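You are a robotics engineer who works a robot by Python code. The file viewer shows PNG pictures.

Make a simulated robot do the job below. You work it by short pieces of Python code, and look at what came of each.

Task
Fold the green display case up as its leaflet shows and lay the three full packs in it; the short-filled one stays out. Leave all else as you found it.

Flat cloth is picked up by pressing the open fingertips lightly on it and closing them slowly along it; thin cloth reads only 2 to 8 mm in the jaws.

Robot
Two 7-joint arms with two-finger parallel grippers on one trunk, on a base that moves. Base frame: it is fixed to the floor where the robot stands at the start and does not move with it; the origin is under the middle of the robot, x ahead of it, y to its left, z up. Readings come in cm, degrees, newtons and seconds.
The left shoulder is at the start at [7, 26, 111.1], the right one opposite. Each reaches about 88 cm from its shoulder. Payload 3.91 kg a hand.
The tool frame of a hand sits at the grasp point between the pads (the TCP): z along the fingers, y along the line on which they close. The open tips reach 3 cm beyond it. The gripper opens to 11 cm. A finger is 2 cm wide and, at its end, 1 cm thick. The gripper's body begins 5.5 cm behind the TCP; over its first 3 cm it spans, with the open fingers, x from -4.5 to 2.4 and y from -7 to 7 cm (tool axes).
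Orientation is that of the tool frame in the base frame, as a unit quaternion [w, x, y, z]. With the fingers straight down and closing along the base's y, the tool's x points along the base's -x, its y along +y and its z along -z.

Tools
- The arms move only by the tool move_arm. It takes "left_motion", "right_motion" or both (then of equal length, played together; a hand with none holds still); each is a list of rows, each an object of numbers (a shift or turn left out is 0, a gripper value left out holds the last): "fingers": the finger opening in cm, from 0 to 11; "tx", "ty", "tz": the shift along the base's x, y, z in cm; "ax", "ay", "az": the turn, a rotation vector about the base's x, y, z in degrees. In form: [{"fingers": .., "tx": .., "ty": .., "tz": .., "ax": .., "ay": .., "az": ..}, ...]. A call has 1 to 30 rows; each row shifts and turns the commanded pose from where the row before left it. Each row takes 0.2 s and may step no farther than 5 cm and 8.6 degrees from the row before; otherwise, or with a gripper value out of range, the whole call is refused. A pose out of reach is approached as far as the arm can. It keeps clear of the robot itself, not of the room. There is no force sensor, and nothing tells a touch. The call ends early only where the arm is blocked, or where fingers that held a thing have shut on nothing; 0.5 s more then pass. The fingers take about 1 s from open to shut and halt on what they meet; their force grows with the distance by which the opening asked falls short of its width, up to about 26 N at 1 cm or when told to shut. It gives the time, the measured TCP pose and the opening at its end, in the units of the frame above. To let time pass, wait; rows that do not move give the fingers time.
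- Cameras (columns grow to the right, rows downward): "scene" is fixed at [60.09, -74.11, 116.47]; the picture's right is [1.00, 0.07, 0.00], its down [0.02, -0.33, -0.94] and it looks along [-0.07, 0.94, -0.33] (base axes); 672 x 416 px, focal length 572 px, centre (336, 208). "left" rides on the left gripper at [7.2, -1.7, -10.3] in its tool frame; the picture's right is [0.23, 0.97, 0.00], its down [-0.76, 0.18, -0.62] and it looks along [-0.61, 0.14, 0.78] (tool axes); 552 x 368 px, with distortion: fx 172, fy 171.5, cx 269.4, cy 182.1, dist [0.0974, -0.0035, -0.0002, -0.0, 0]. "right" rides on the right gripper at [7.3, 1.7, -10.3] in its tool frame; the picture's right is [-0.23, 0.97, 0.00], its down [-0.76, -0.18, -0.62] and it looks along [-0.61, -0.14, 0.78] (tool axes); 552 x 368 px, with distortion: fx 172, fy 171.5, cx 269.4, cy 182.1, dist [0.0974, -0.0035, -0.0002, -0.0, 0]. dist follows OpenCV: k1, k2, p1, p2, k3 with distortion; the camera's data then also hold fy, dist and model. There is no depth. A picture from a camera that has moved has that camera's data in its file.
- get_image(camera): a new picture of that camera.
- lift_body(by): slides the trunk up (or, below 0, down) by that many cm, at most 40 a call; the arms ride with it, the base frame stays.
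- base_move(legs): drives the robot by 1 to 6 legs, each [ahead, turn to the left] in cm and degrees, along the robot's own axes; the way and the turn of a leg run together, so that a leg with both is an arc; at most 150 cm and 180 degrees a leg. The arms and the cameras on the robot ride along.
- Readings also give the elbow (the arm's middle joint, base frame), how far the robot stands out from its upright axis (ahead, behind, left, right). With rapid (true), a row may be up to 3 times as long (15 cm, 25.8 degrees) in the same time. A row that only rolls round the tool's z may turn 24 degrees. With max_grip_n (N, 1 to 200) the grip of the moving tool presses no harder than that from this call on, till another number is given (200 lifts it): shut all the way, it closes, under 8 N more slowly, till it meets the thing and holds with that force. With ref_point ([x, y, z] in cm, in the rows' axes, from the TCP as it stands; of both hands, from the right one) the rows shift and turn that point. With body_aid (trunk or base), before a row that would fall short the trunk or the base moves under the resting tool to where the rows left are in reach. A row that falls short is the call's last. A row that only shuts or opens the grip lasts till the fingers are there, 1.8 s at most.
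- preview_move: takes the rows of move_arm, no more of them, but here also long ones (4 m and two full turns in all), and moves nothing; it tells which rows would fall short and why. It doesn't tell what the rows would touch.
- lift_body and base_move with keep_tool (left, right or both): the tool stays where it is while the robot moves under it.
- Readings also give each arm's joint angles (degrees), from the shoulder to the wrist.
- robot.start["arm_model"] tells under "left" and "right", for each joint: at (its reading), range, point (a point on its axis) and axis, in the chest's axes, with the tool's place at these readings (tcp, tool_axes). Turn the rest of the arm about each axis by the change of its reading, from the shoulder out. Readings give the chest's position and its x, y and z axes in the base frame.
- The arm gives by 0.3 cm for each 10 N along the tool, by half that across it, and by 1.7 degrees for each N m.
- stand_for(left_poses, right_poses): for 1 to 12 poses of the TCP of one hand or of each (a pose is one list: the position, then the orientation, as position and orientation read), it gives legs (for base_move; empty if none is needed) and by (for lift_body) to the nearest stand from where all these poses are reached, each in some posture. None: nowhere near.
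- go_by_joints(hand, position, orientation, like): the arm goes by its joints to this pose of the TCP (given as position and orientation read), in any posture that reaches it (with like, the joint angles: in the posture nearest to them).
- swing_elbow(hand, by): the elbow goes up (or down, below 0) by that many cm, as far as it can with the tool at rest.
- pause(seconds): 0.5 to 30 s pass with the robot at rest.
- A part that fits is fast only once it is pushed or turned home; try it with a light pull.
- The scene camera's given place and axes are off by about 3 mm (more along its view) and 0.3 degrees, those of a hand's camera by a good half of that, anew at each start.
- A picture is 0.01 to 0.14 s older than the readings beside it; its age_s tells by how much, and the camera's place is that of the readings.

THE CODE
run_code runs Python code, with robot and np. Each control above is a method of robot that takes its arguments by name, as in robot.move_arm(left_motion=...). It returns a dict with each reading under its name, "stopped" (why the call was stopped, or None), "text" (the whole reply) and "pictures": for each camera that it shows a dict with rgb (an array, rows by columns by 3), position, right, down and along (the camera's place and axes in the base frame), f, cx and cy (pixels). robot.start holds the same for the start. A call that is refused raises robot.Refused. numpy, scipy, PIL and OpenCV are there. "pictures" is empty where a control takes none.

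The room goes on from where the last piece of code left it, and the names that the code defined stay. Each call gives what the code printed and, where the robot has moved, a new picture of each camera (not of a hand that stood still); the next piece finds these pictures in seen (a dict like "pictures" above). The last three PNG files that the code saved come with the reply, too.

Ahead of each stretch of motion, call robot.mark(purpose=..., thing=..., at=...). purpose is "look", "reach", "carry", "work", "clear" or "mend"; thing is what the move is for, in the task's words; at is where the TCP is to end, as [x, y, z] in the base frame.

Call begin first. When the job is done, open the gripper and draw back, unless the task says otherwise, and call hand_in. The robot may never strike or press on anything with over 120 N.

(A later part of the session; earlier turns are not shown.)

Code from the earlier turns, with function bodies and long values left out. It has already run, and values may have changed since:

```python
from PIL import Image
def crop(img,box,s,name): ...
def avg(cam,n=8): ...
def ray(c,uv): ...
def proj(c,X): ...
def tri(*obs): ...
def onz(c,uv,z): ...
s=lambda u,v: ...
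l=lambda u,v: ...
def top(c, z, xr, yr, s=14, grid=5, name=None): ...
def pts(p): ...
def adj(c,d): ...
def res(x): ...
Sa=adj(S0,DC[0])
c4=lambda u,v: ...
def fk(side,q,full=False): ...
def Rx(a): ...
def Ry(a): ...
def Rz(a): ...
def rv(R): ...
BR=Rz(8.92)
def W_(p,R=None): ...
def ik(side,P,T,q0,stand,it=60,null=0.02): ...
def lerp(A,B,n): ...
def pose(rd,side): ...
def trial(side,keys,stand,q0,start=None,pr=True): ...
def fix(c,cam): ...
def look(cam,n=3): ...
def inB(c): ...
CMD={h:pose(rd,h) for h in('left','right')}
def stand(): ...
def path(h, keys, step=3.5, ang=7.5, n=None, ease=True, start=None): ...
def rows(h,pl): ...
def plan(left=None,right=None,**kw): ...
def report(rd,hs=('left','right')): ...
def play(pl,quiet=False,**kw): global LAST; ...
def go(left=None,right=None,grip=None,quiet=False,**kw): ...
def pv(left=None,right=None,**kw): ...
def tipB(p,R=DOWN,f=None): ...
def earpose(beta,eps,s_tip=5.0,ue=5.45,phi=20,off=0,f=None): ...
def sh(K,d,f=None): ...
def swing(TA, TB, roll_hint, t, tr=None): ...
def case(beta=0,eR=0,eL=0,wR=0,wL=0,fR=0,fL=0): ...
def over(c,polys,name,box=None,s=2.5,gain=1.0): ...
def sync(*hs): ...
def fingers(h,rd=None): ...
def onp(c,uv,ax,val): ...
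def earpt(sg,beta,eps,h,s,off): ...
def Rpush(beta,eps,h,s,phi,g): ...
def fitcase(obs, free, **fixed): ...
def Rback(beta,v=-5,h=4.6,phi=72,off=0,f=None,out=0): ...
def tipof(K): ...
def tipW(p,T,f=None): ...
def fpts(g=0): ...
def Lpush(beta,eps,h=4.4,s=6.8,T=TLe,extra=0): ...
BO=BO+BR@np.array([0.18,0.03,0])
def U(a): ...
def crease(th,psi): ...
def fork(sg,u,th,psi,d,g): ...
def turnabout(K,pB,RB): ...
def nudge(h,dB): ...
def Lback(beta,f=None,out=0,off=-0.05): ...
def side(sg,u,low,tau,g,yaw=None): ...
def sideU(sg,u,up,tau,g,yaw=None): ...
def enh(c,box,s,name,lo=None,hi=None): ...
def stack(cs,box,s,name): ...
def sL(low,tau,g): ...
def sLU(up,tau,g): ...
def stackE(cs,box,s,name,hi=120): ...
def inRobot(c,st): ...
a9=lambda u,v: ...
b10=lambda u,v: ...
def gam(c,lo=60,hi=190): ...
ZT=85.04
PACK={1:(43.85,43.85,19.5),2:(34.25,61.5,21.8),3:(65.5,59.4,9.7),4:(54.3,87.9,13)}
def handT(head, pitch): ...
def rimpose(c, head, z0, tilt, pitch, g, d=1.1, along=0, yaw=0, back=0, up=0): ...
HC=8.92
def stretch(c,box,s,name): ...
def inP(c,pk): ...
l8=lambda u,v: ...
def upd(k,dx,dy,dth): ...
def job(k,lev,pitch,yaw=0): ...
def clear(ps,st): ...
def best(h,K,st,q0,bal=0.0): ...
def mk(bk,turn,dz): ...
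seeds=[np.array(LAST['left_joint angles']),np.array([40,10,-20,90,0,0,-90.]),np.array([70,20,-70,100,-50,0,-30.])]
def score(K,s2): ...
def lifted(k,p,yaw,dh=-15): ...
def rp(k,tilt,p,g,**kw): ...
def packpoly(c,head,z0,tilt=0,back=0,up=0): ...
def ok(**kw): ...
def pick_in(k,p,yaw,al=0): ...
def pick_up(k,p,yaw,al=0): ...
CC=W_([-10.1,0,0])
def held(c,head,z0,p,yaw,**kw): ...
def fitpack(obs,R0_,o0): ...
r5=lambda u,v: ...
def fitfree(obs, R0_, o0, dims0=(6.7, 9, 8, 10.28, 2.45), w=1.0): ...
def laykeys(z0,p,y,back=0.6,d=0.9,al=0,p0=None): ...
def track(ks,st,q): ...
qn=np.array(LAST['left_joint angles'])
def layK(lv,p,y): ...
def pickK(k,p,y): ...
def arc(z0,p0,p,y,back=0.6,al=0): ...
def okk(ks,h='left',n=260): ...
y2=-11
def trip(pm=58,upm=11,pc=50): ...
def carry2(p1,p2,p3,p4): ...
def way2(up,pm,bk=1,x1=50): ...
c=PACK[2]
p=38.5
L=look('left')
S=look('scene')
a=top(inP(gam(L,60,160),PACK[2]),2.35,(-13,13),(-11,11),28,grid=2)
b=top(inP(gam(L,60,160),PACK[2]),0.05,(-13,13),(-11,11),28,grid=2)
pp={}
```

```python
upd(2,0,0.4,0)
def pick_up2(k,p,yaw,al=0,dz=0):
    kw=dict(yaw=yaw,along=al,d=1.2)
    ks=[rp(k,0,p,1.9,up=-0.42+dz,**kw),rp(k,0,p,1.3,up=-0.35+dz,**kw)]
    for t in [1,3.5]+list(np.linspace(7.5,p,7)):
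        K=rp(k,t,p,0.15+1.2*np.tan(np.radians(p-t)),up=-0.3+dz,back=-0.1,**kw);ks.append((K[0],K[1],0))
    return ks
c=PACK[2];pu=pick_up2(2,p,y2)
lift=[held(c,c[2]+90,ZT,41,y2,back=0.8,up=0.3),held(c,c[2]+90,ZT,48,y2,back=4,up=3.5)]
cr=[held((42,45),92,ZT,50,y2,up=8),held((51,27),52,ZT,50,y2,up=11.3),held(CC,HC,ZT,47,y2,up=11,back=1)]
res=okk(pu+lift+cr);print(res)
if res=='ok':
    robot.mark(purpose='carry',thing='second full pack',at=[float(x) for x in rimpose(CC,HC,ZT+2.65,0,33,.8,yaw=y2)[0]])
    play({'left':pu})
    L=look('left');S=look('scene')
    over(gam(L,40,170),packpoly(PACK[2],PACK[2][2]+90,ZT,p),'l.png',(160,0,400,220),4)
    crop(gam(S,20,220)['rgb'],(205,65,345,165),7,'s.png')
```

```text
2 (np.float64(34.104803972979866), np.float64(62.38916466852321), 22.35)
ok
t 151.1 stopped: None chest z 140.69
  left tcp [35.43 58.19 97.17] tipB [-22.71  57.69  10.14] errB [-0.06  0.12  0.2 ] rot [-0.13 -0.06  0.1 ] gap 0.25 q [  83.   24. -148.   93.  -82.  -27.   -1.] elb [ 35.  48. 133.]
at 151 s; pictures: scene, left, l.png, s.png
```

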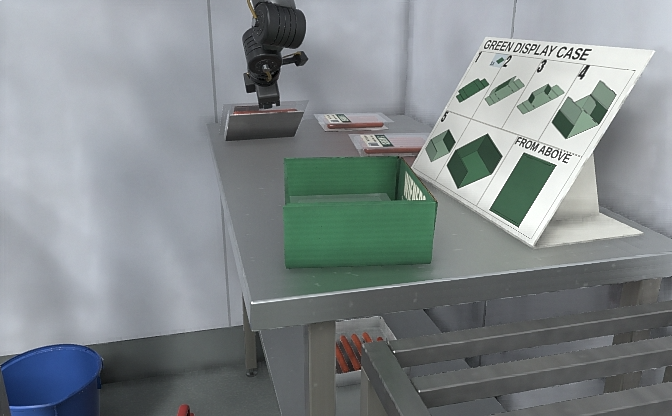

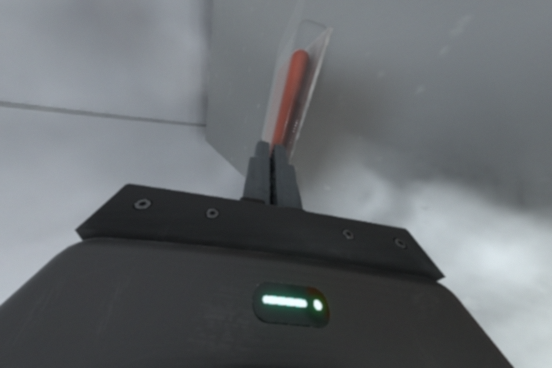

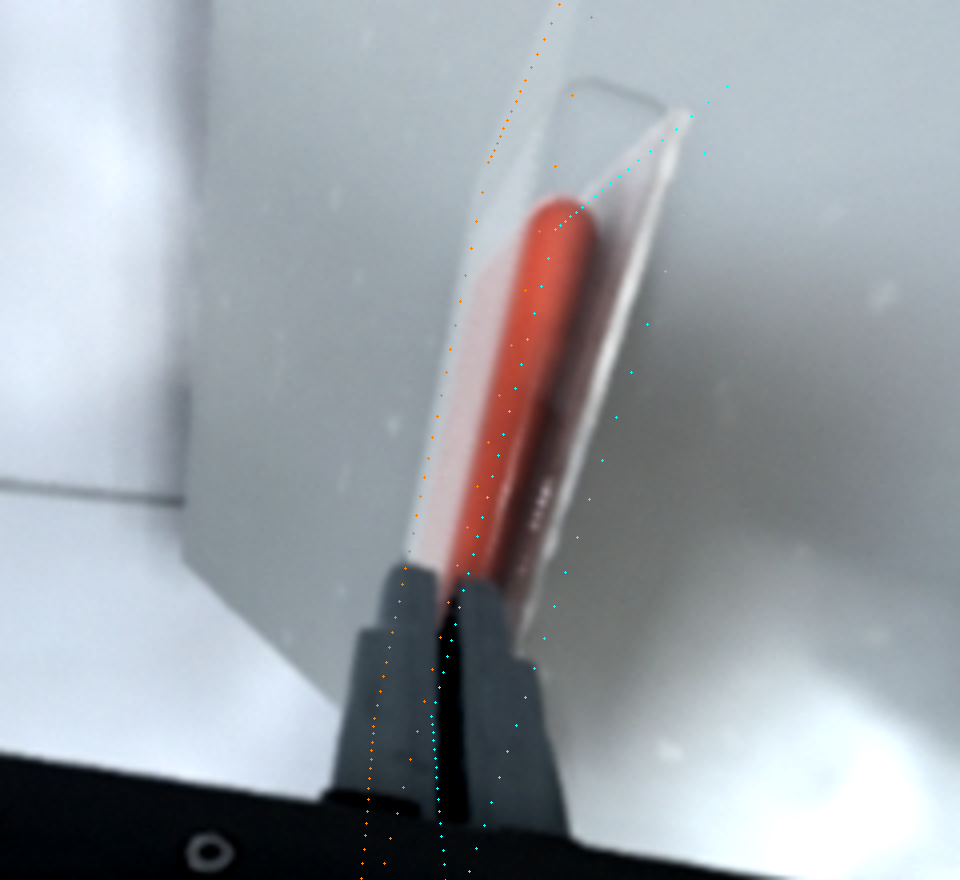

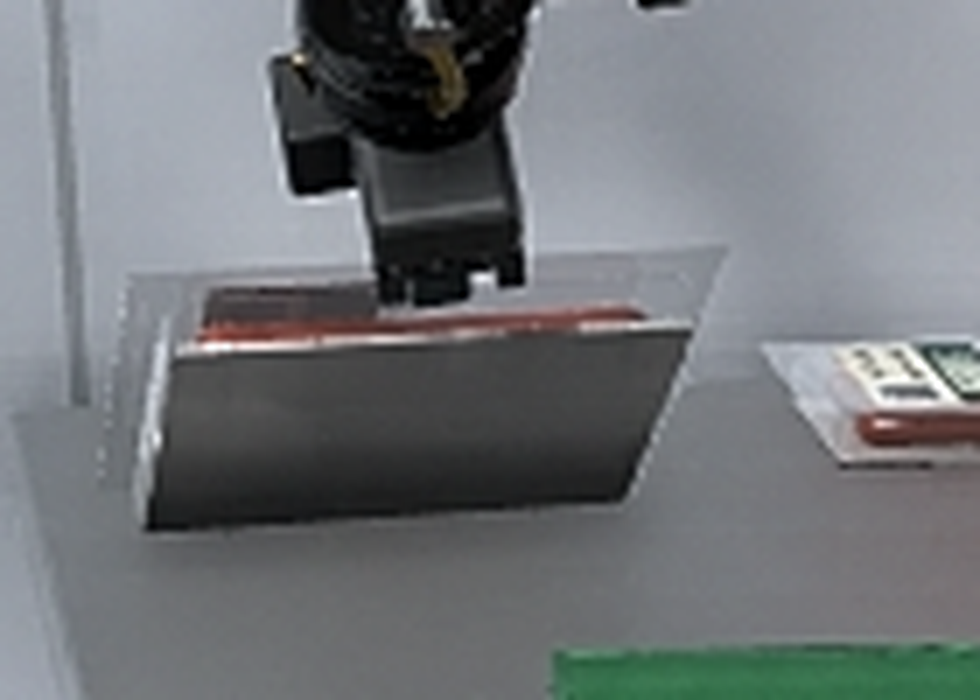

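```python
cr=[held((42,45),92,ZT,50,y2,up=8),held((51,27),52,ZT,50,y2,up=11.3),held(CC,HC,ZT,47,y2,up=10.8,back=1)]
pl=plan(left=lift+cr,step=2.5,ang=6)['left'];res=okk(pl[1::2]);print(len(pl),res)
if res=='ok':
    play({'left':pl})
    L=look('left');R=look('right');S=look('scene')
    crop(gam(R,40,200)['rgb'],(0,0,240,150),5,'r.png')
    crop(gam(L,40,220)['rgb'],(240,0,400,180),6,'l.png')
    crop(S['rgb'],(300,60,450,210),7,'s.png')
```

```text
28 ok
t 157.1 stopped: None chest z 140.69
  left tcp [ 52.79   5.15 109.76] tipB [-11.79  -0.32  22.41] errB [-0.05 -0.11  0.12] rot [0.1  0.11 0.35] gap 0.24 q [  97.  -12. -120.  110.  -67.  -47.  -67.] elb [ 43.  25. 144.]
at 157 s; pictures: scene, left, r.png, l.png, s.png
```

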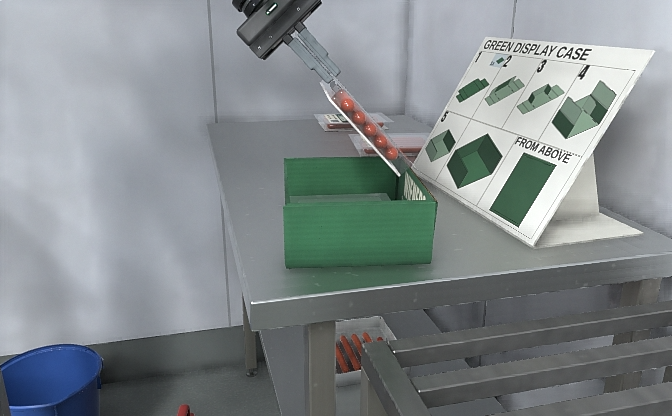

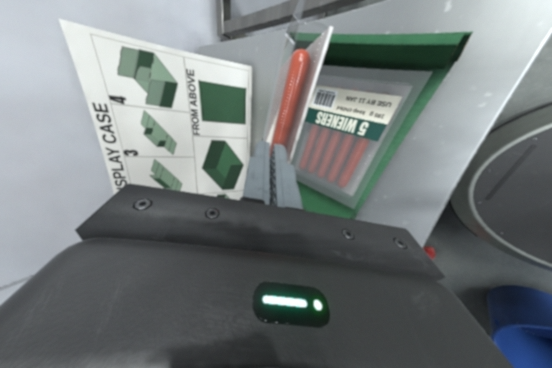

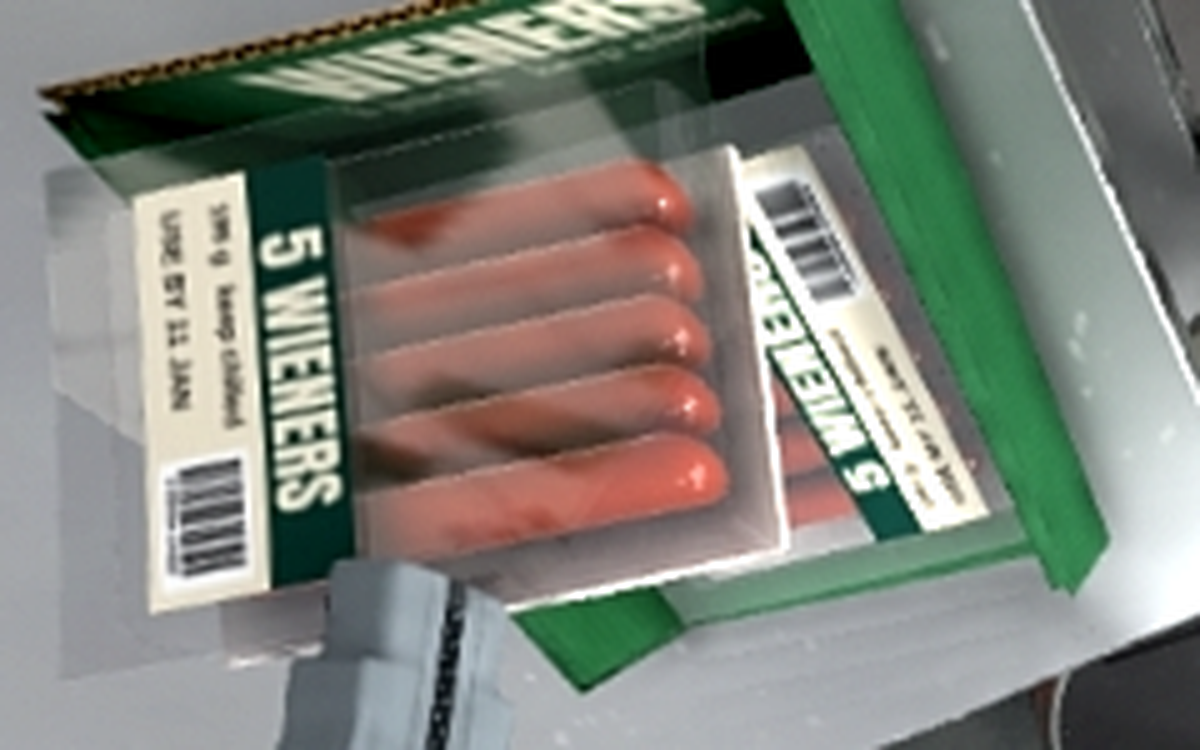

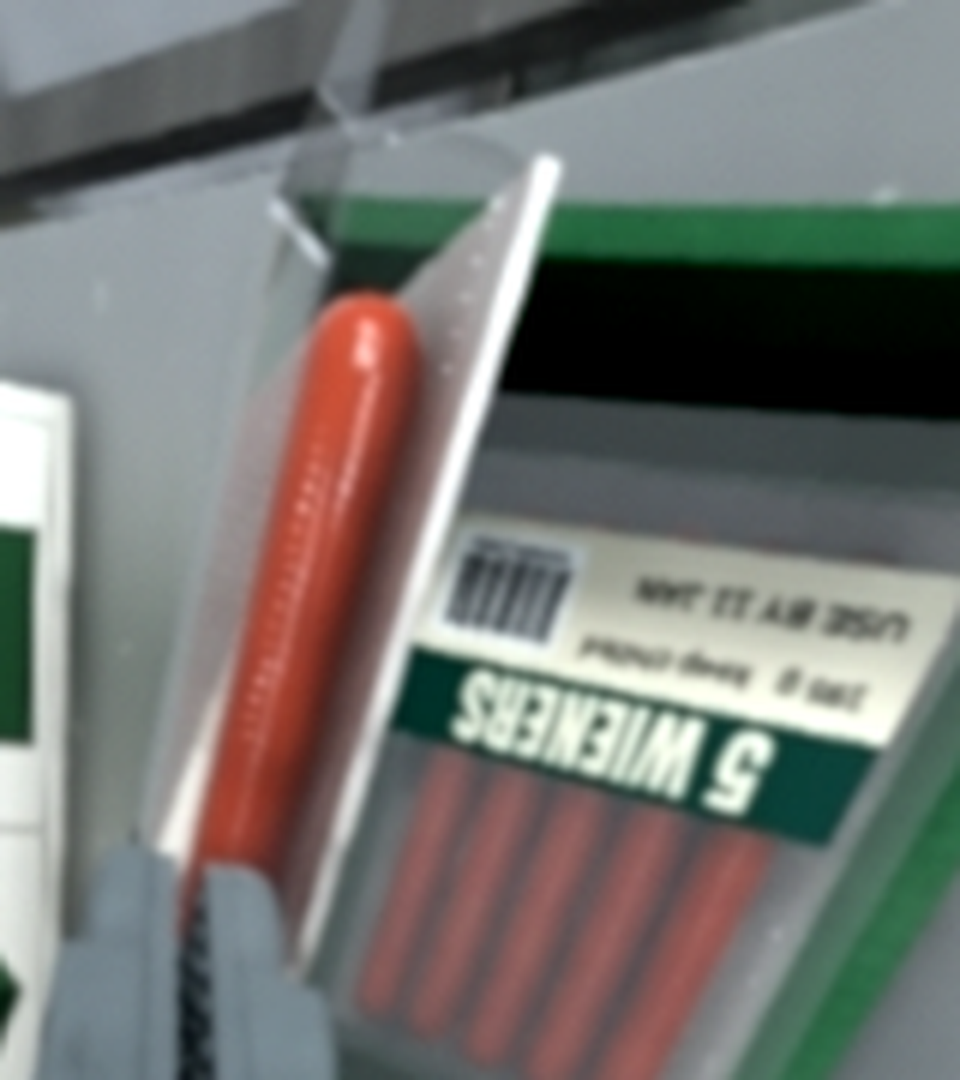

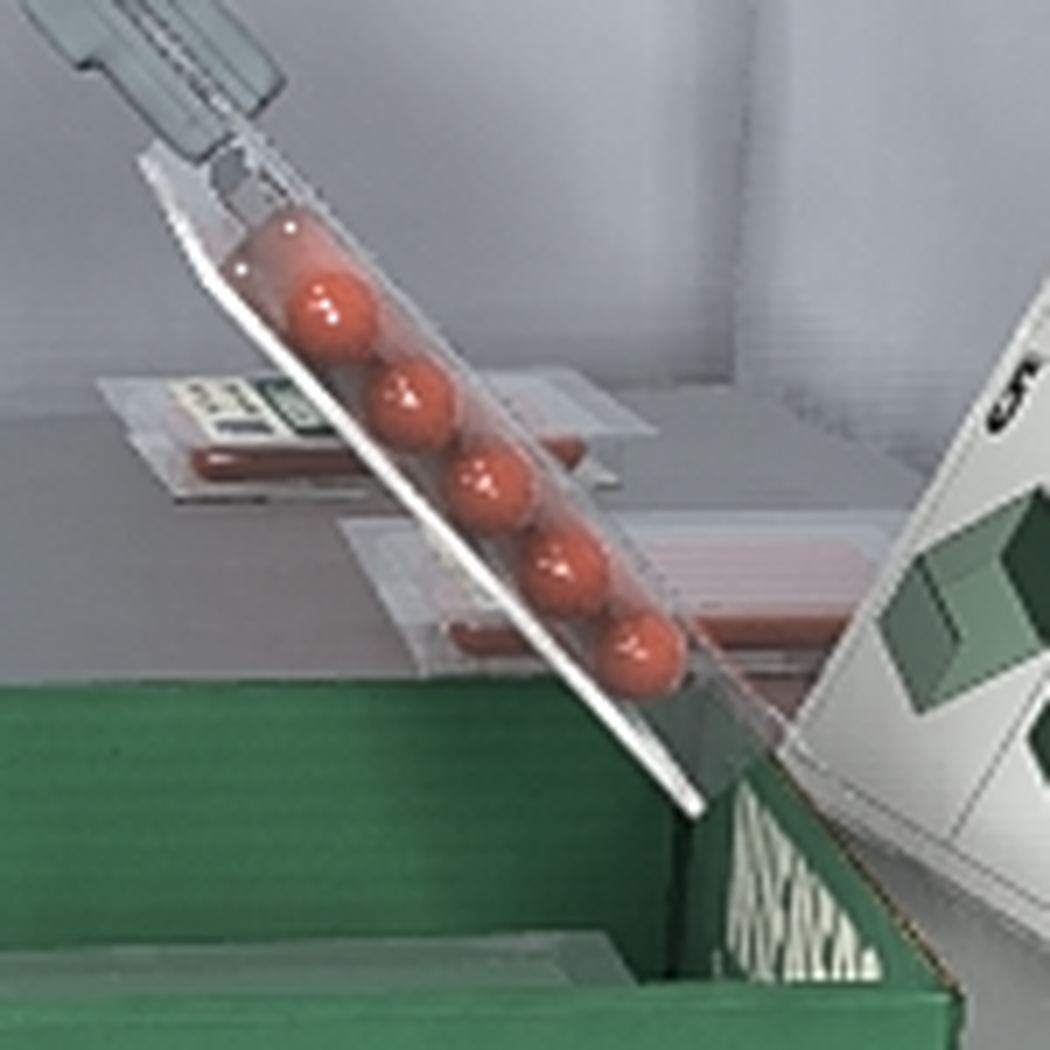

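```python
r_=lambda x,y:(x/5,y/5);s_=lambda x,y:(300+x/7,60+y/7);l_=lambda x,y:(240+x/6,y/6)
obs=[(R,('b',1,-1),r_(738,147)),(S,('b',1,-1),s_(696,818)),(R,('b',-1,-1),r_(790,550)),(S,('b',-1,-1),s_(205,282)),(L,('b',-1,-1),l_(562,160)),
(R,('r',1,-1),r_(703,35)),(S,('r',1,-1),s_(803,752)),(R,('r',1,1),r_(45,172)),(R,('r',-1,1),r_(62,682)),(R,('b',-1,1),r_(228,665)),(S,('b',-1,1),s_(138,162))]
o,Q,d=fitfree(obs,Ry(48),np.array([-8.5,0,16]),dims0=(6.6,9.1,7.9,10.3,2.3),w=3)
```

```text
res [ 0.9  1.6  0.6 -2.1  1.4  2.6 -0.8  0.4 -0.8  0.2 -0.6  0.2  3.9  2.2 -0.4  1.8  1.  -2.4 -0.7  0.8  1.  -0.7  0.2  0.1 -1.2 -0.6 -0.3] dims [ 6.66  9.13  7.5  10.11  2.2 ]
x axis [ 0.69 -0.01 -0.72] y axis [0.01 1.   0.  ] tilt 46.11974186151418
b 1 [array([-3.84,  9.24, 11.27]), array([-3.96,  0.12, 11.24]), array([-4.07, -9.01, 11.21])]
b -1 [array([-13.08,   9.33,  20.87]), array([-13.19,   0.21,  20.84]), array([-13.31,  -8.92,  20.82])]
r 1 [array([-1.67, 10.2 , 12.19]), array([-1.8 ,  0.09, 12.16]), array([ -1.92, -10.02,  12.13])]
r -1 [array([-12.06,  10.3 ,  23.  ]), array([-12.19,   0.19,  22.97]), array([-12.32,  -9.92,  22.94])]
at 157 s; pictures: none, as the robot has not moved
```

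```python
z0=ZT+2.55;yy=-10.6
for p0,pe in ((38,30),(40,33),(40,36),(42,38)):
    ks=[held(CC,HC,z0,p0,yy,back=.35,al=-0.1) if 0 else held(CC,HC,z0,p0,yy,back=.35,along=-0.1)]+arc(z0,p0,pe,yy,back=0.3,al=-0.1)
    P,T,_=ks[-1]
    pl=plan(left=ks[:1],step=2,ang=4)['left']+ks[1:]+[(P+BR@[-2.3,0,0.3],T,2.2)]
    print(p0,pe,okk(pl,n=140))
```

```text
38 30 ok
40 33 ok
40 36 ok
42 38 ok
at 157 s; pictures: scene
```

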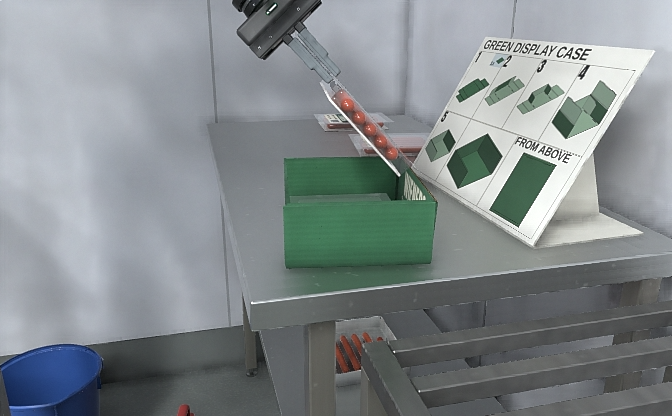

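```python
p0,pe=39,31
k0=held(CC,HC,z0,p0,yy,back=.35,along=-0.1)
a=path('left',[k0],step=1.8,ang=4)
b=path('left',arc(z0,p0,pe,yy,back=0.3,al=-0.1),step=1.1,ang=3,start=k0)
print(len(a),len(b))
rd=play({'left':a+b})
L0=look('left',1)
if 0.4<rd['left_finger_gap']<1.3:
    robot.mark(purpose='clear',thing='second full pack',at=[float(x) for x in CMD['left'][0]+BR@[-2.5,0,0.3]])
    go(left=[(CMD['left'][0],CMD['left'][1],min(rd['left_finger_gap']+1.05,2.0))],n=2)
S=look('scene');L=look('left');R=look('right')
top(inB(gam(R,30,200)),4.75,(-22,3),(-14,14),30,grid=2,name='r.png');crop(gam(L,20,220)['rgb'],(160,0,460,220),3.5,'l.png');crop(S['rgb'],(200,110,460,290),4,'s.png')
```

```text
8 12
t 161.5 stopped: None chest z 140.72
  left tcp [46.8   4.04 91.47] tipB [-17.35  -0.49   4.79] errB [-0.16 -0.17  0.21] rot [ 0.23 -0.69 -0.17] gap 0.76 q [  64.  -17. -139.   89.  -55.  -84.  -78.] elb [ 38.  21. 123.]
t 162.5 stopped: None chest z 140.71
  left tcp [46.85  4.03 91.44] tipB [-17.31  -0.51   4.74] errB [-0.11 -0.18  0.18] rot [ 0.01 -0.22 -0.17] gap 1.86 q [  65.  -17. -139.   89.  -54.  -83.  -78.] elb [ 38.  21. 123.]
at 163 s; pictures: scene, left, r.png, l.png, s.png
```

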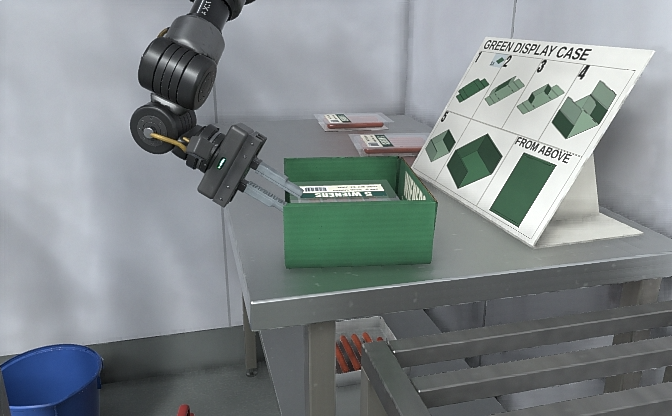

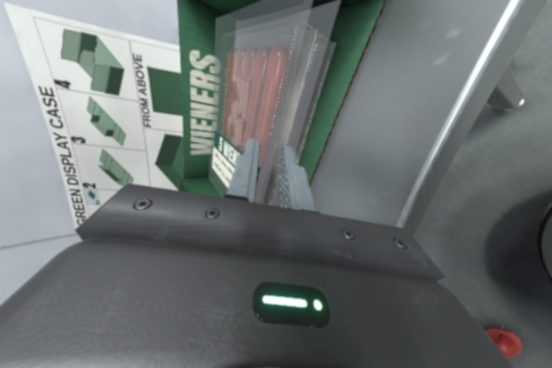

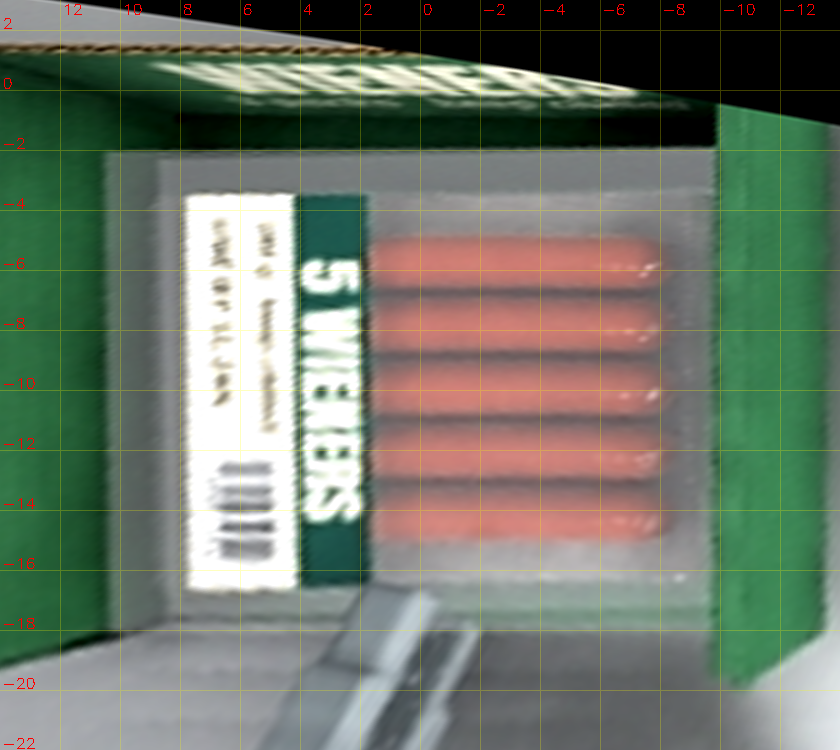

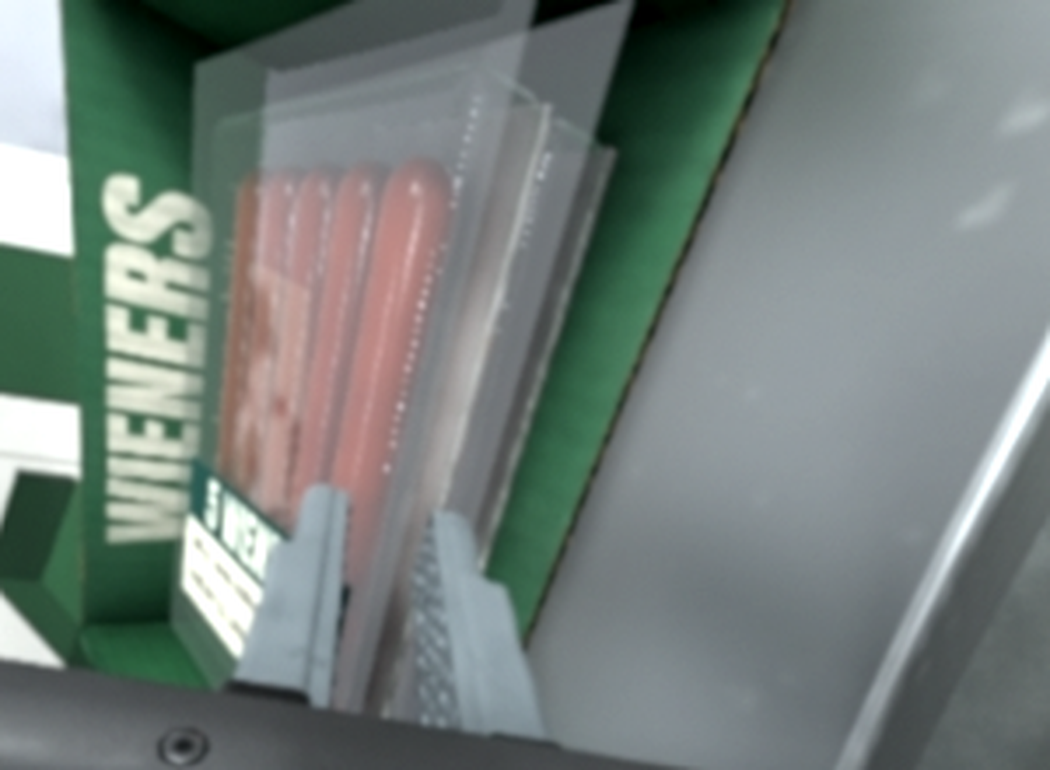

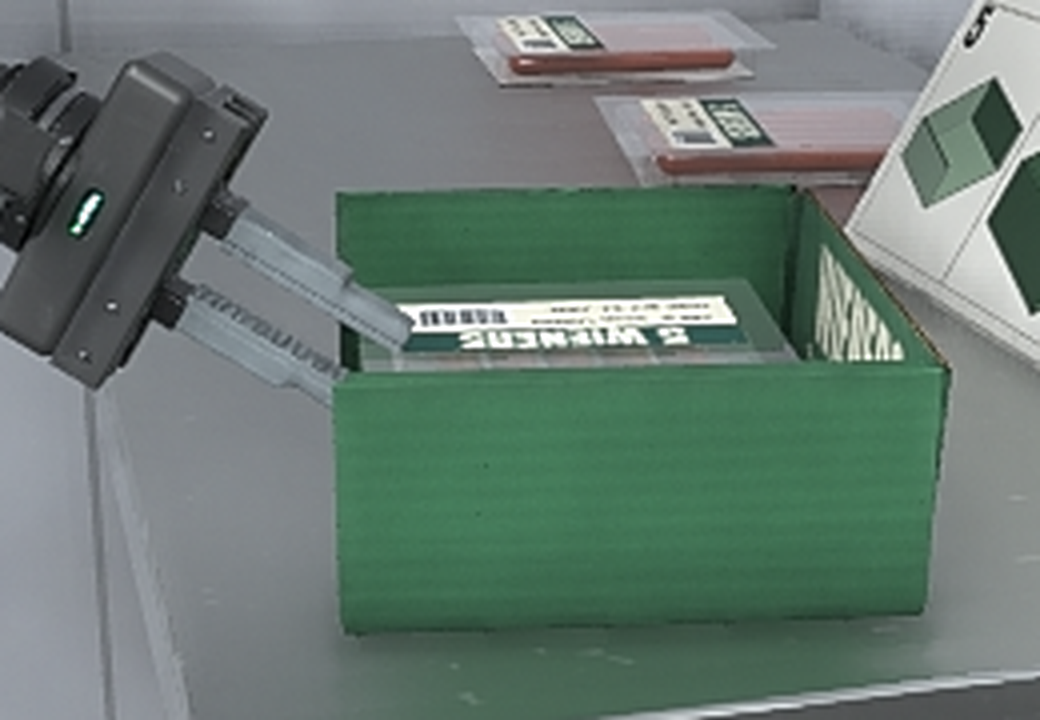

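```python
LA=np.array([68.2,42.6,85.04]);LB=np.array([83.1,1.7,85.04]);LT=np.array([82.4,47.8,111.5])
e1=(LB-LA)/np.linalg.norm(LB-LA);e2=LT-LA;e2-=e1*(e2@e1);l2=np.linalg.norm(e2);e2/=l2;l1=np.linalg.norm(LB-LA)
def dleaf(X):
    d=X-LA;a=np.clip(d@e1,0,l1);b=np.clip(d@e2,0,l2);return np.linalg.norm(d-a[...,None]*e1-b[...,None]*e2,axis=-1)
bx=np.array([[x,y,z] for x in np.linspace(-4.5,2.6,5) for y in np.linspace(-7.2,7.2,9) for z in(-5.5,-8,-10.5)])
def hclear(K):
    P,T=K[:2]
    return [round(float(v),1) for v in (dleaf(P+bx@T.T).min(),dleaf(P+T@[8,-1.9,-11.3])-2.6,dleaf(P+np.outer(np.linspace(-12,-28,9),T[:,2])).min()-4.5)]
s1=stand()
for y in (-16,-20,-24,-28):
    for al in (0,1.2):
        K=rp(3,0,38,1.3,d=1.35,up=-0.4,yaw=y,along=al)
        print(y,al,hclear(K),hclear(rp(3,0,38,2.5,back=2,up=-.2,yaw=y,along=al)),[track([rp(3,0,38,2.5,back=2.5,up=5,yaw=y,along=al),K,rp(3,38,38,.3,yaw=y,along=al)],(s1[0],s1[1],s1[2],z),seeds[0])[0] for z in (140.7,138,135,132)],
          [track([held(CC,HC,ZT,47,y,up=11,back=1,along=al),held(CC,HC,ZT+4.9,40,y,back=.4,along=al),rimpose(CC,HC,ZT+4.9,0,34,2.4,yaw=y,back=2.8,along=al)],(s1[0],s1[1],s1[2],z),qn)[0] for z in (140.7,138,135,132)])
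over(S,{'sL':(np.array([LA,LB,LB+e2*l2,LA+e2*l2])-BO)@BR},'s.png',(330,20,672,260),3)
```

```text
-16 0 [0.3, 0.4, 4.0] [1.1, 1.1, 4.7] [-14, -8, -2, 14] [9, 15, 15, 13]
-16 1.2 [1.4, 1.4, 5.0] [2.1, 2.2, 5.8] [-10, -4, 14, 13] [8, 15, 15, 14]
-20 0 [0.8, 1.4, 4.6] [1.6, 2.1, 5.4] [-11, -4, 14, 15] [-2, 6, 15, 15]
-20 1.2 [1.8, 2.4, 5.7] [2.6, 3.2, 6.4] [-12, 13, 15, 13] [-3, 6, 15, 15]
-24 0 [1.2, 2.3, 5.3] [2.0, 3.1, 6.0] [-12, 12, 15, 14] [-8, -4, 4, 13]
-24 1.2 [2.3, 3.4, 6.3] [3.0, 4.1, 7.0] [-3, 15, 14, 14] [-10, -4, 4, 13]
-28 0 [1.7, 3.3, 5.8] [2.4, 4.1, 6.6] [-4, 14, 14, 14] [-9, -9, -9, -2]
-28 1.2 [2.7, 4.3, 6.9] [3.5, 5.1, 7.6] [14, 14, 14, 14] [-11, -11, -10, 1]
at 163 s; pictures: s.png
```

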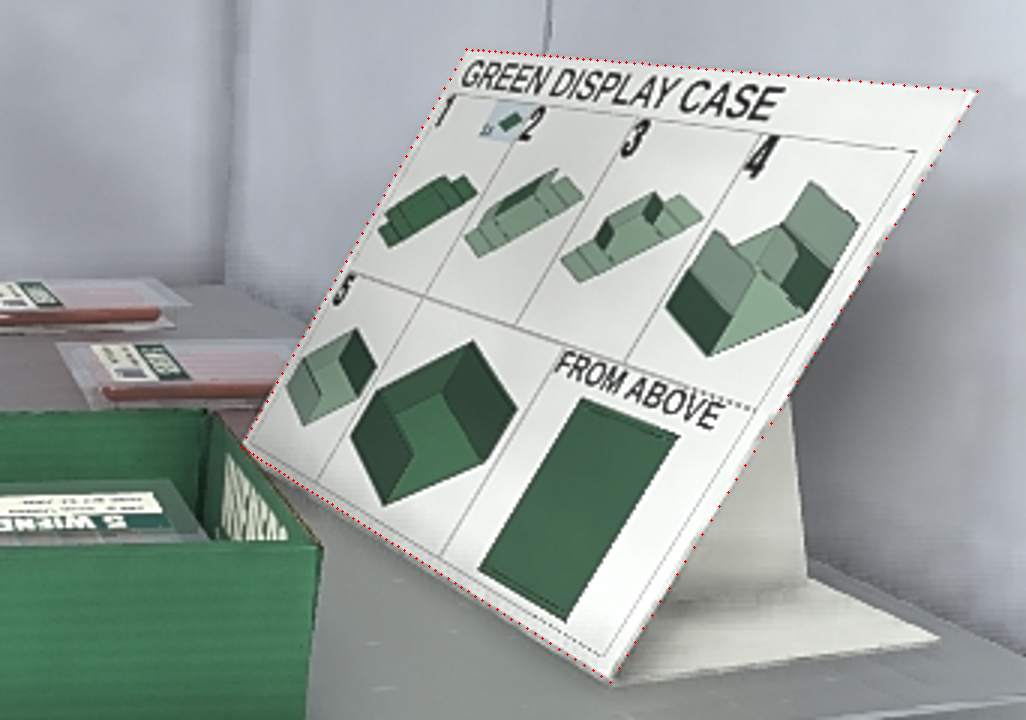

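```python
P,T=CMD['left']
first=[(P+BR@[-0.9,0,0.05],T,1.85),(P+BR@[-2.3,0,0.3],T,2.2)]
def way3(y3,al,up=10.5,bk=3.5):
    return [rimpose(CC,HC,ZT,0,50,2.5,yaw=-12,back=1,up=12,along=2),rimpose((58,30),55,ZT,0,48,2.5,yaw=-16,up=13),rp(3,0,42,2.5,back=bk,up=up,yaw=y3,along=al+1)]
c=PACK[3]
for y3,al in ((-21,1.5),(-24,1.5),(-24,2.5)):
    pl=first+path('left',way3(y3,al),step=4.0,ang=7.5,start=first[-1])
    rest=pick_in(3,38,y3,al)+pick_up2(3,38,y3,al)[1::3]+[held(c,c[2]+90,ZT,47,y3,back=2,up=3.5,along=al+5),held((52,44),88,ZT,48,y3,up=9,along=al),held((53,24),50,ZT,48,y3,up=11.3,along=al),held(CC,HC,ZT,47,y3,up=10.8,back=1,along=al),held(CC,HC,ZT+4.9,40,y3,back=.4,along=al)]+arc(ZT+4.9,40,34,y3,al=al)[2::2]
    print(y3,al,len(pl),okk(pl,n=150),'|',len(pl[1::2]),okk(pl[1::2]+rest,n=200))
```

```text
-21 1.5 20 ok | 10 row 12, 13, 14, 24, 25 (row 12: the arm is stretched; short by 0.4 cm and 0.0 degrees; another posture of the arm reaches the last pose; with body_aid the robot looks for a place from which the rows a
-24 1.5 20 ok | 10 row 24, 25 (row 24: joint 3, 7 at its end (1 is at the shoulder); short by 1.8 cm and 1.0 degrees; another posture of the arm reaches the last pose; with body_aid the robot looks for a place from whic
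-24 2.5 20 ok | 10 row 21, 24, 25 (row 21: the arm would meet the robot's body; short by 14.6 cm and 36.0 degrees; another posture of the arm reaches the last pose; with body_aid the robot looks for a place from which t
at 163 s; pictures: scene
```

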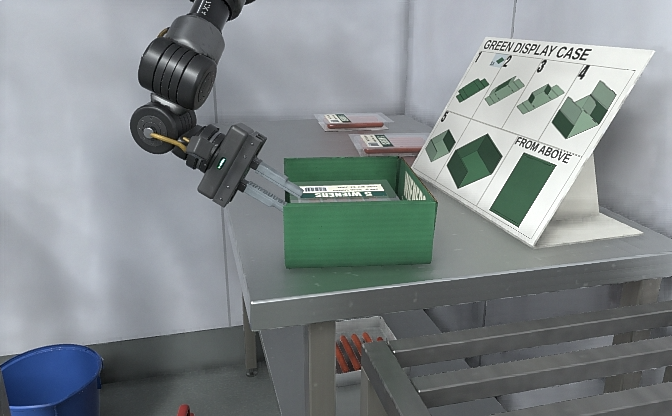

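```python
y3,al=-21,1.5
pl=first+path('left',way3(y3,al),step=4.0,ang=7.5,start=first[-1])
cl=np.array([hclear(k) for k in pl]+[hclear((pl[-1][0]-[0,0,6],pl[-1][1]))]);print(cl.min(0))
if cl.min()>2.5:
    robot.mark(purpose='reach',thing='third full pack',at=[float(x) for x in rp(3,0,38,2.5,yaw=y3,along=al)[0]])
    play({'left':pl})
    LAST=robot.lift_body(by=-6,keep_tool='right');sync('left','right');report(LAST)
    L=look('left');R=look('right');S=look('scene')
    a=top(inP(gam(L,60,180),PACK[3]),2.35,(-13,13),(-11,11),28,grid=2)
    b=top(inP(gam(L,60,180),PACK[3]),0.0,(-13,13),(-11,11),28,grid=2)
    Image.fromarray(np.hstack([a,b])).save('t.png')
    top(inB(gam(R,30,200)),4.75,(-22,3),(-14,14),30,grid=2,name='r.png')
    over(L,{'sL':(np.array([LA,LB,LB+e2*l2,LA+e2*l2])-BO)@BR},'l.png',None,2)
```

```text
[ 6.7  7.3 10.5]
t 167.5 stopped: None chest z 140.69
  left tcp [ 64.3   46.75 100.35] tipB [ 5.07 41.64 13.28] errB [-0.13 -0.29  0.24] rot [-0.06  0.08 -0.12] gap 2.46 q [  56.   17.  -62.   56.  -42.  -86. -114.] elb [ 33.  42. 121.]
t 169.0 stopped: None chest z 134.71
  left tcp [64.32 46.89 94.43] tipB [ 5.11 41.77  7.36] errB [0. 0. 0.] rot [-0.09  0.04 -0.01] gap 2.46 q [  56.   17.  -62.   56.  -42.  -86. -115.] elb [ 33.  42. 115.]
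  right tcp [ 54.66 -20.78 124.09] tipB [-15.98 -25.68  35.9 ] errB [0. 0. 0.] rot [0. 0. 0.] gap 5.9 q [ 139.   42. -129.  122.  -69.   28.  -12.] elb [ 43. -42. 156.]
at 169 s; pictures: scene, left, t.png, r.png, l.png
```

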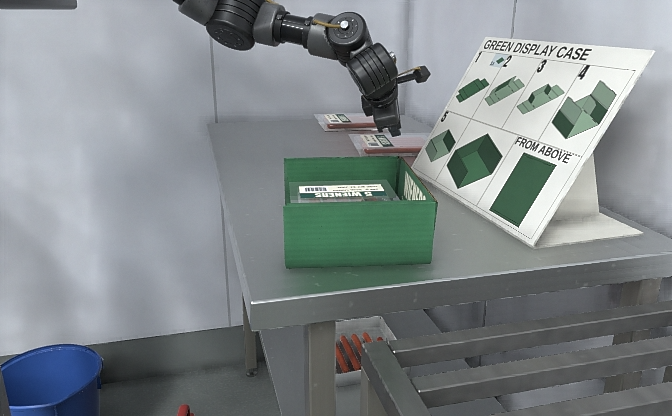

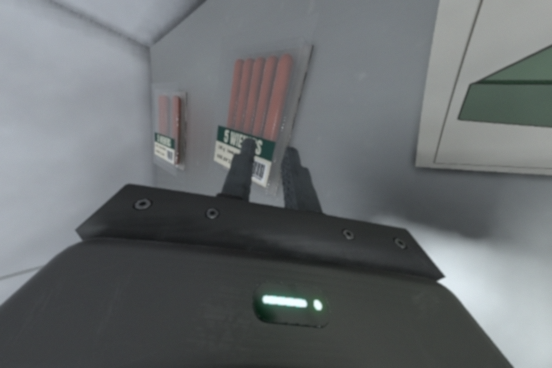

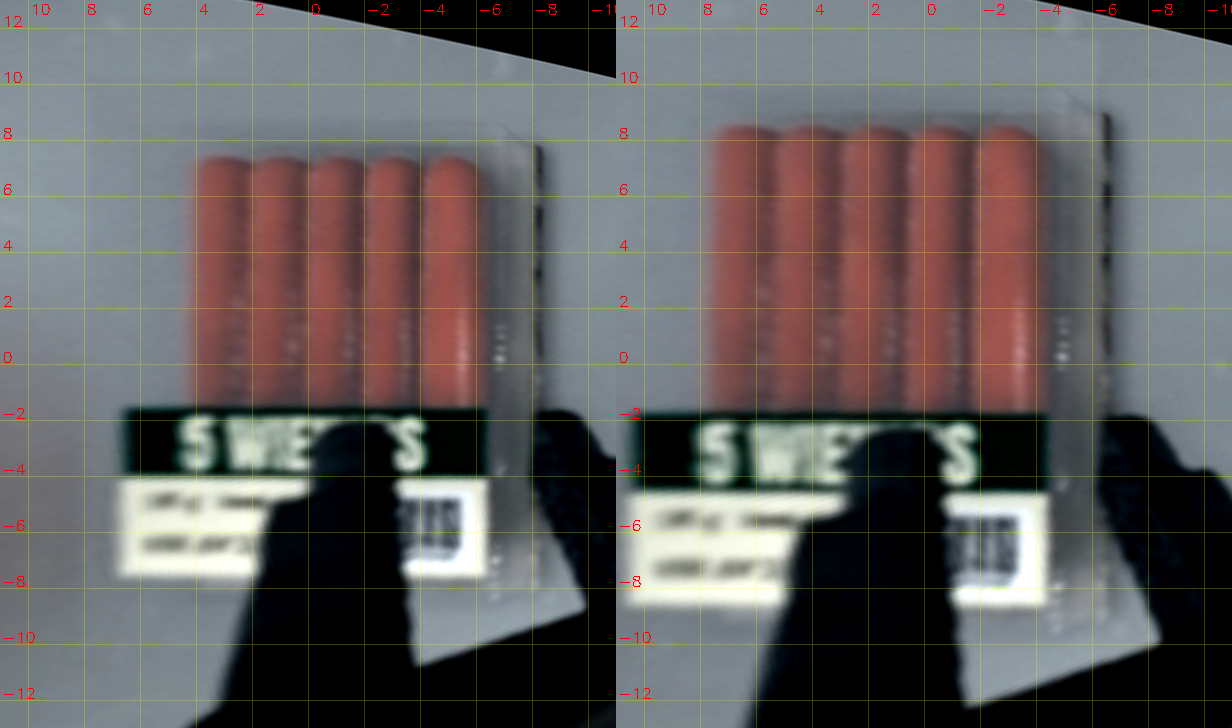

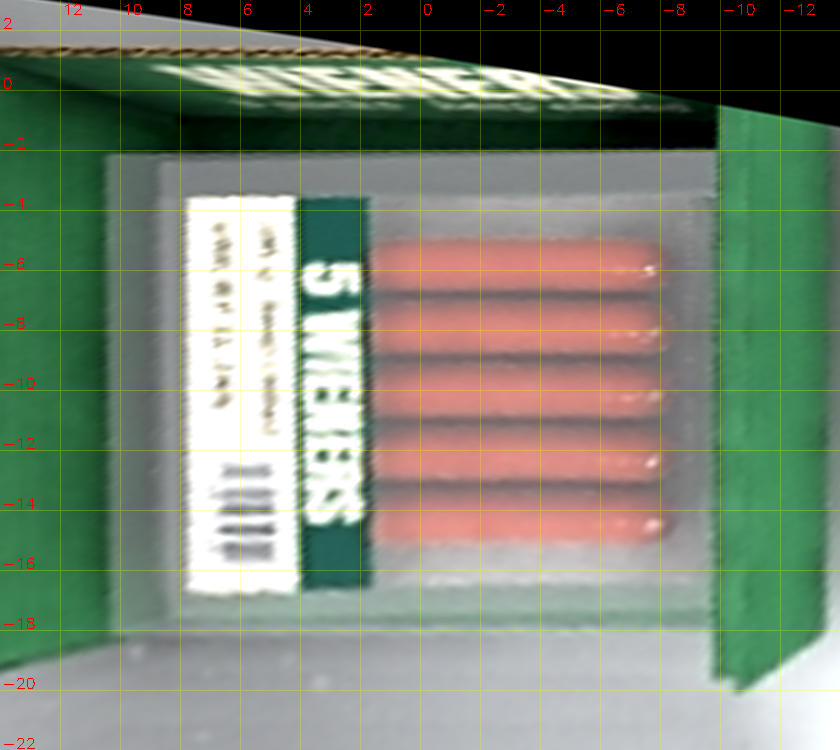

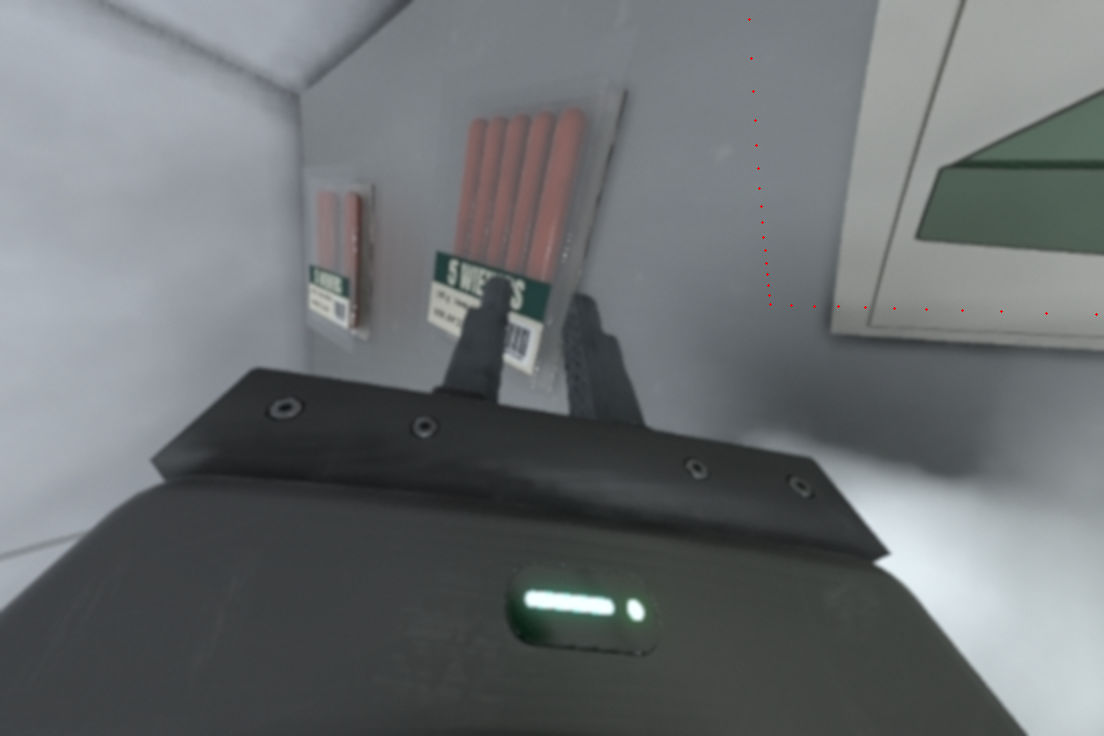

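```python
crop(S['rgb'],(395,140,445,190),16,'s.png')
A_=tri((L,(415.5,166)),(S,(411.7,167)));print(A_,onz(L,(415.5,166),ZT))
def plane(c,u1,u2):
    o,d1=ray(c,u1);_,d2=ray(c,u2);n=np.cross(d1,d2);return o,n/np.linalg.norm(n)
def hit(c,uv,pl_):
    o,d=ray(c,uv);return o+d*((pl_[0]-o)@pl_[1])/(d@pl_[1])
print('left edge pt',hit(L,(439.5,0),plane(S,(411.7,167),(485.5,36.7))),'top-left',hit(S,(485.5,36.7),plane(L,(415.5,166),(439.5,0))))
print('bottom right',onz(S,(535,246),A_[0][2]),'bottom pt',onz(L,(552,174.5),A_[0][2]))
im0=Sa['rgb'] if isinstance(Sa,dict) else Sa
Image.fromarray(np.hstack([im0[20:260,390:672],S['rgb'][20:260,390:672]])).resize((1128,480)).save('cmp.png')
```

```text
(array([68.16, 40.21, 86.12]), [0.13, 0.13]) [67.99 40.27 85.04]
left edge pt [73.1  42.19 95.01] top-left [ 81.98  45.58 111.56]
bottom right [82.62 -0.42 86.12] bottom pt [69.79 35.53 86.12]
at 169 s; pictures: s.png, cmp.png
```

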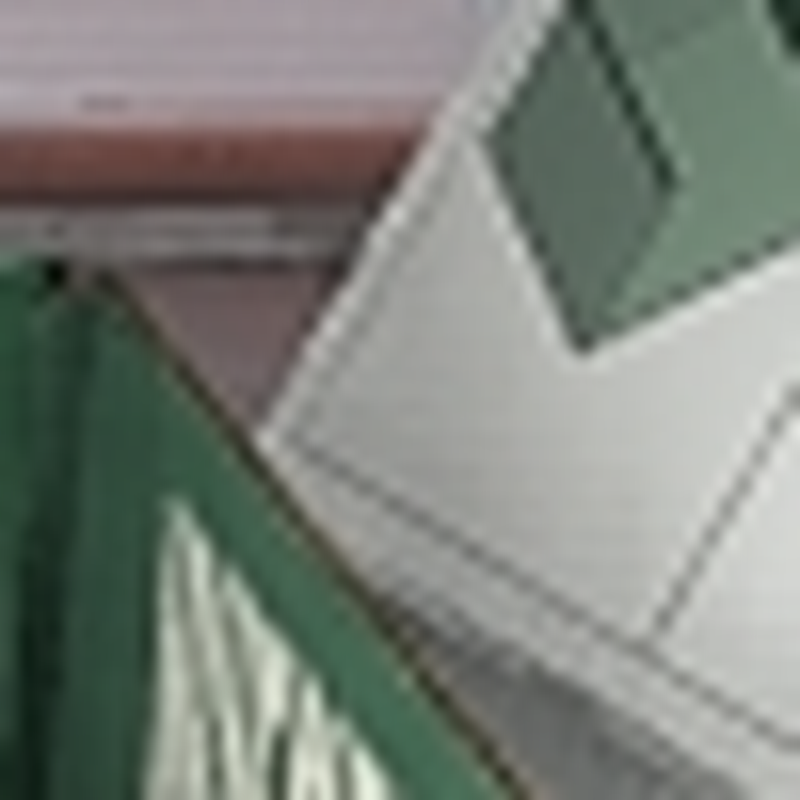

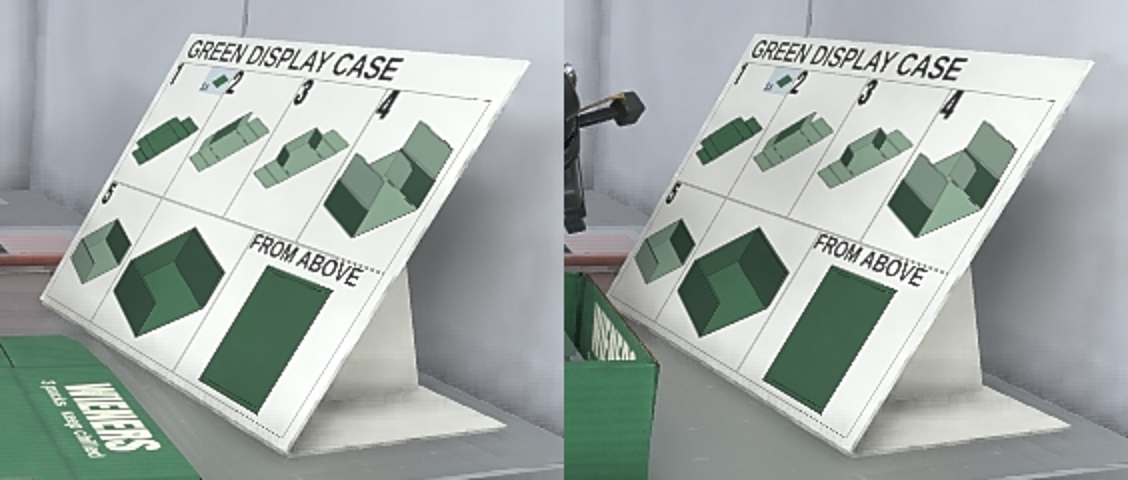

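```python
LA=np.array([67.9,40.2,85.8]);LB=np.array([82.5,-0.3,85.8]);LT=np.array([82,45.6,111.6])
e1=(LB-LA)/np.linalg.norm(LB-LA);e2=LT-LA;e2-=e1*(e2@e1);l2=np.linalg.norm(e2);e2/=l2;l1=np.linalg.norm(LB-LA)
upd(3,0.0,0.15,0.0);c=PACK[3]
def pin3(p,y3,al):
    kw=dict(d=1.2,yaw=y3)
    return [rp(3,0,p,2.3,back=2.4,up=1.8,along=al+.9,**kw),rp(3,0,p,2.3,back=1.9,up=-0.3,along=al+.8,**kw),rp(3,0,p,2.3,back=0,up=-0.42,along=al,**kw)]
def carry3(y3,al):
    return [held(c,c[2]+90,ZT,42,y3,back=0.3,up=0.5,along=al+0.5),held(c,c[2]+90,ZT,49,y3,back=2,up=3.5,along=al+5),held((54,44),88,ZT,50,y3,up=9,along=al),held((55,24),50,ZT,50,y3,up=11.3,along=al),held(CC,HC,ZT,47,y3,up=10.6,back=1,along=al)]
for y3,al in ((-16,1.5),(-16,2.0),(-18,1.7),(-21,1.5)):
  for p in (36,):
    a=plan(left=pin3(p,y3,al),step=1.5)['left'];pu=pick_up2(3,p,y3,al);cr=path('left',carry3(y3,al),step=2.5,ang=6,start=pu[-1])
    lay=[held(CC,HC,ZT+4.9,40,y3,back=.4,along=al)]+arc(ZT+4.9,40,32,y3,al=al)[2::2];lay.append(sh(lay[-1],[-2.5,0,.3]))
    print(y3,al,p,np.array([hclear(k) for k in a+pu]).min(0),np.array([hclear(k) for k in cr]).min(0),okk(a[1::3]+pu[1::3]+cr[1::2]+lay,n=150))
```

```text
3 (np.float64(65.47472659306526), np.float64(59.54785552036333), 9.7)
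-16 1.5 36 [1.2 0.5 4.2] [6.9 5.9 9.3] row 24, 25, 26 (row 24: joint 2, 5 at its end (1 is at the shoulder); short by 3.2 cm and 3.0 degrees; another posture of the arm reaches the last pos
-16 2.0 36 [1.6 0.9 4.6] [7.3 6.3 9.8] row 23, 24, 25 (row 23: joint 2, 5 at its end (1 is at the shoulder); short by 3.2 cm and 3.0 degrees; another posture of the arm reaches the last pos
-18 1.7 36 [1.6 1.1 4.7] [7.3 6.4 9.9] ok
-21 1.5 36 [1.7 1.7 5.1] [ 7.4  6.9 10.3] ok
at 169 s; pictures: scene
```

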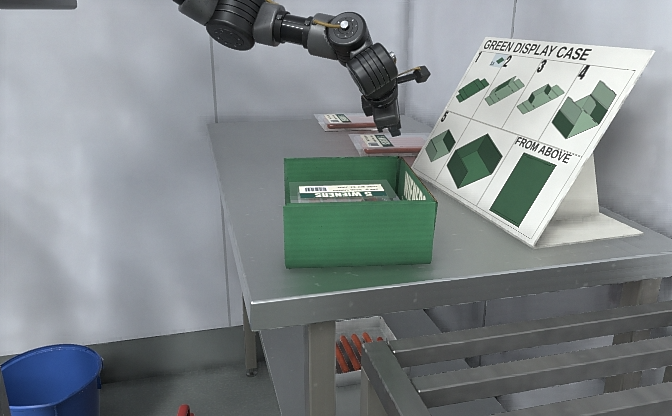

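```python
y3,al,p=-20,1.8,39
kw=dict(d=1.1,yaw=y3)
ks=[rp(3,0,p,2.3,back=2.4,up=1.8,along=al+.9,**kw),rp(3,0,p,2.3,back=1.9,up=-0.25,along=al+.8,**kw),rp(3,0,p,2.3,back=0,up=-0.38,along=al,**kw)]
a=plan(left=ks,step=1.5)['left'];print(np.array([hclear(k) for k in a]).min(0),min((k[0]+bx@k[1].T)[:,2].min() for k in a)-ZT,okk(a))
play({'left':a})
L=look('left');S=look('scene')
a=top(inP(gam(L,60,170),PACK[3]),2.35,(-13,13),(-11,11),28,grid=2)
b=top(inP(gam(L,60,170),PACK[3]),0.05,(-13,13),(-11,11),28,grid=2)
Image.fromarray(np.hstack([a,b])).save('t.png')
over(gam(L,40,170),packpoly(PACK[3],PACK[3][2]+90,ZT),'l.png',(160,0,400,220),4)
crop(gam(S,20,220)['rgb'],(330,70,470,180),7,'s.png')
```

```text
[2.1 2.2 5.7] 0.7758069907237939 ok
t 171.0 stopped: None chest z 134.72
  left tcp [64.47 50.54 89.07] tipB [ 5.78 45.46  2.1 ] errB [-0.06 -0.05 -0.06] rot [-0.13 -0.22  0.04] gap 2.46 q [  58.   14.  -76.   39.  -31.  -73. -118.] elb [ 35.  40. 116.]
at 171 s; pictures: scene, left, t.png, l.png, s.png
```

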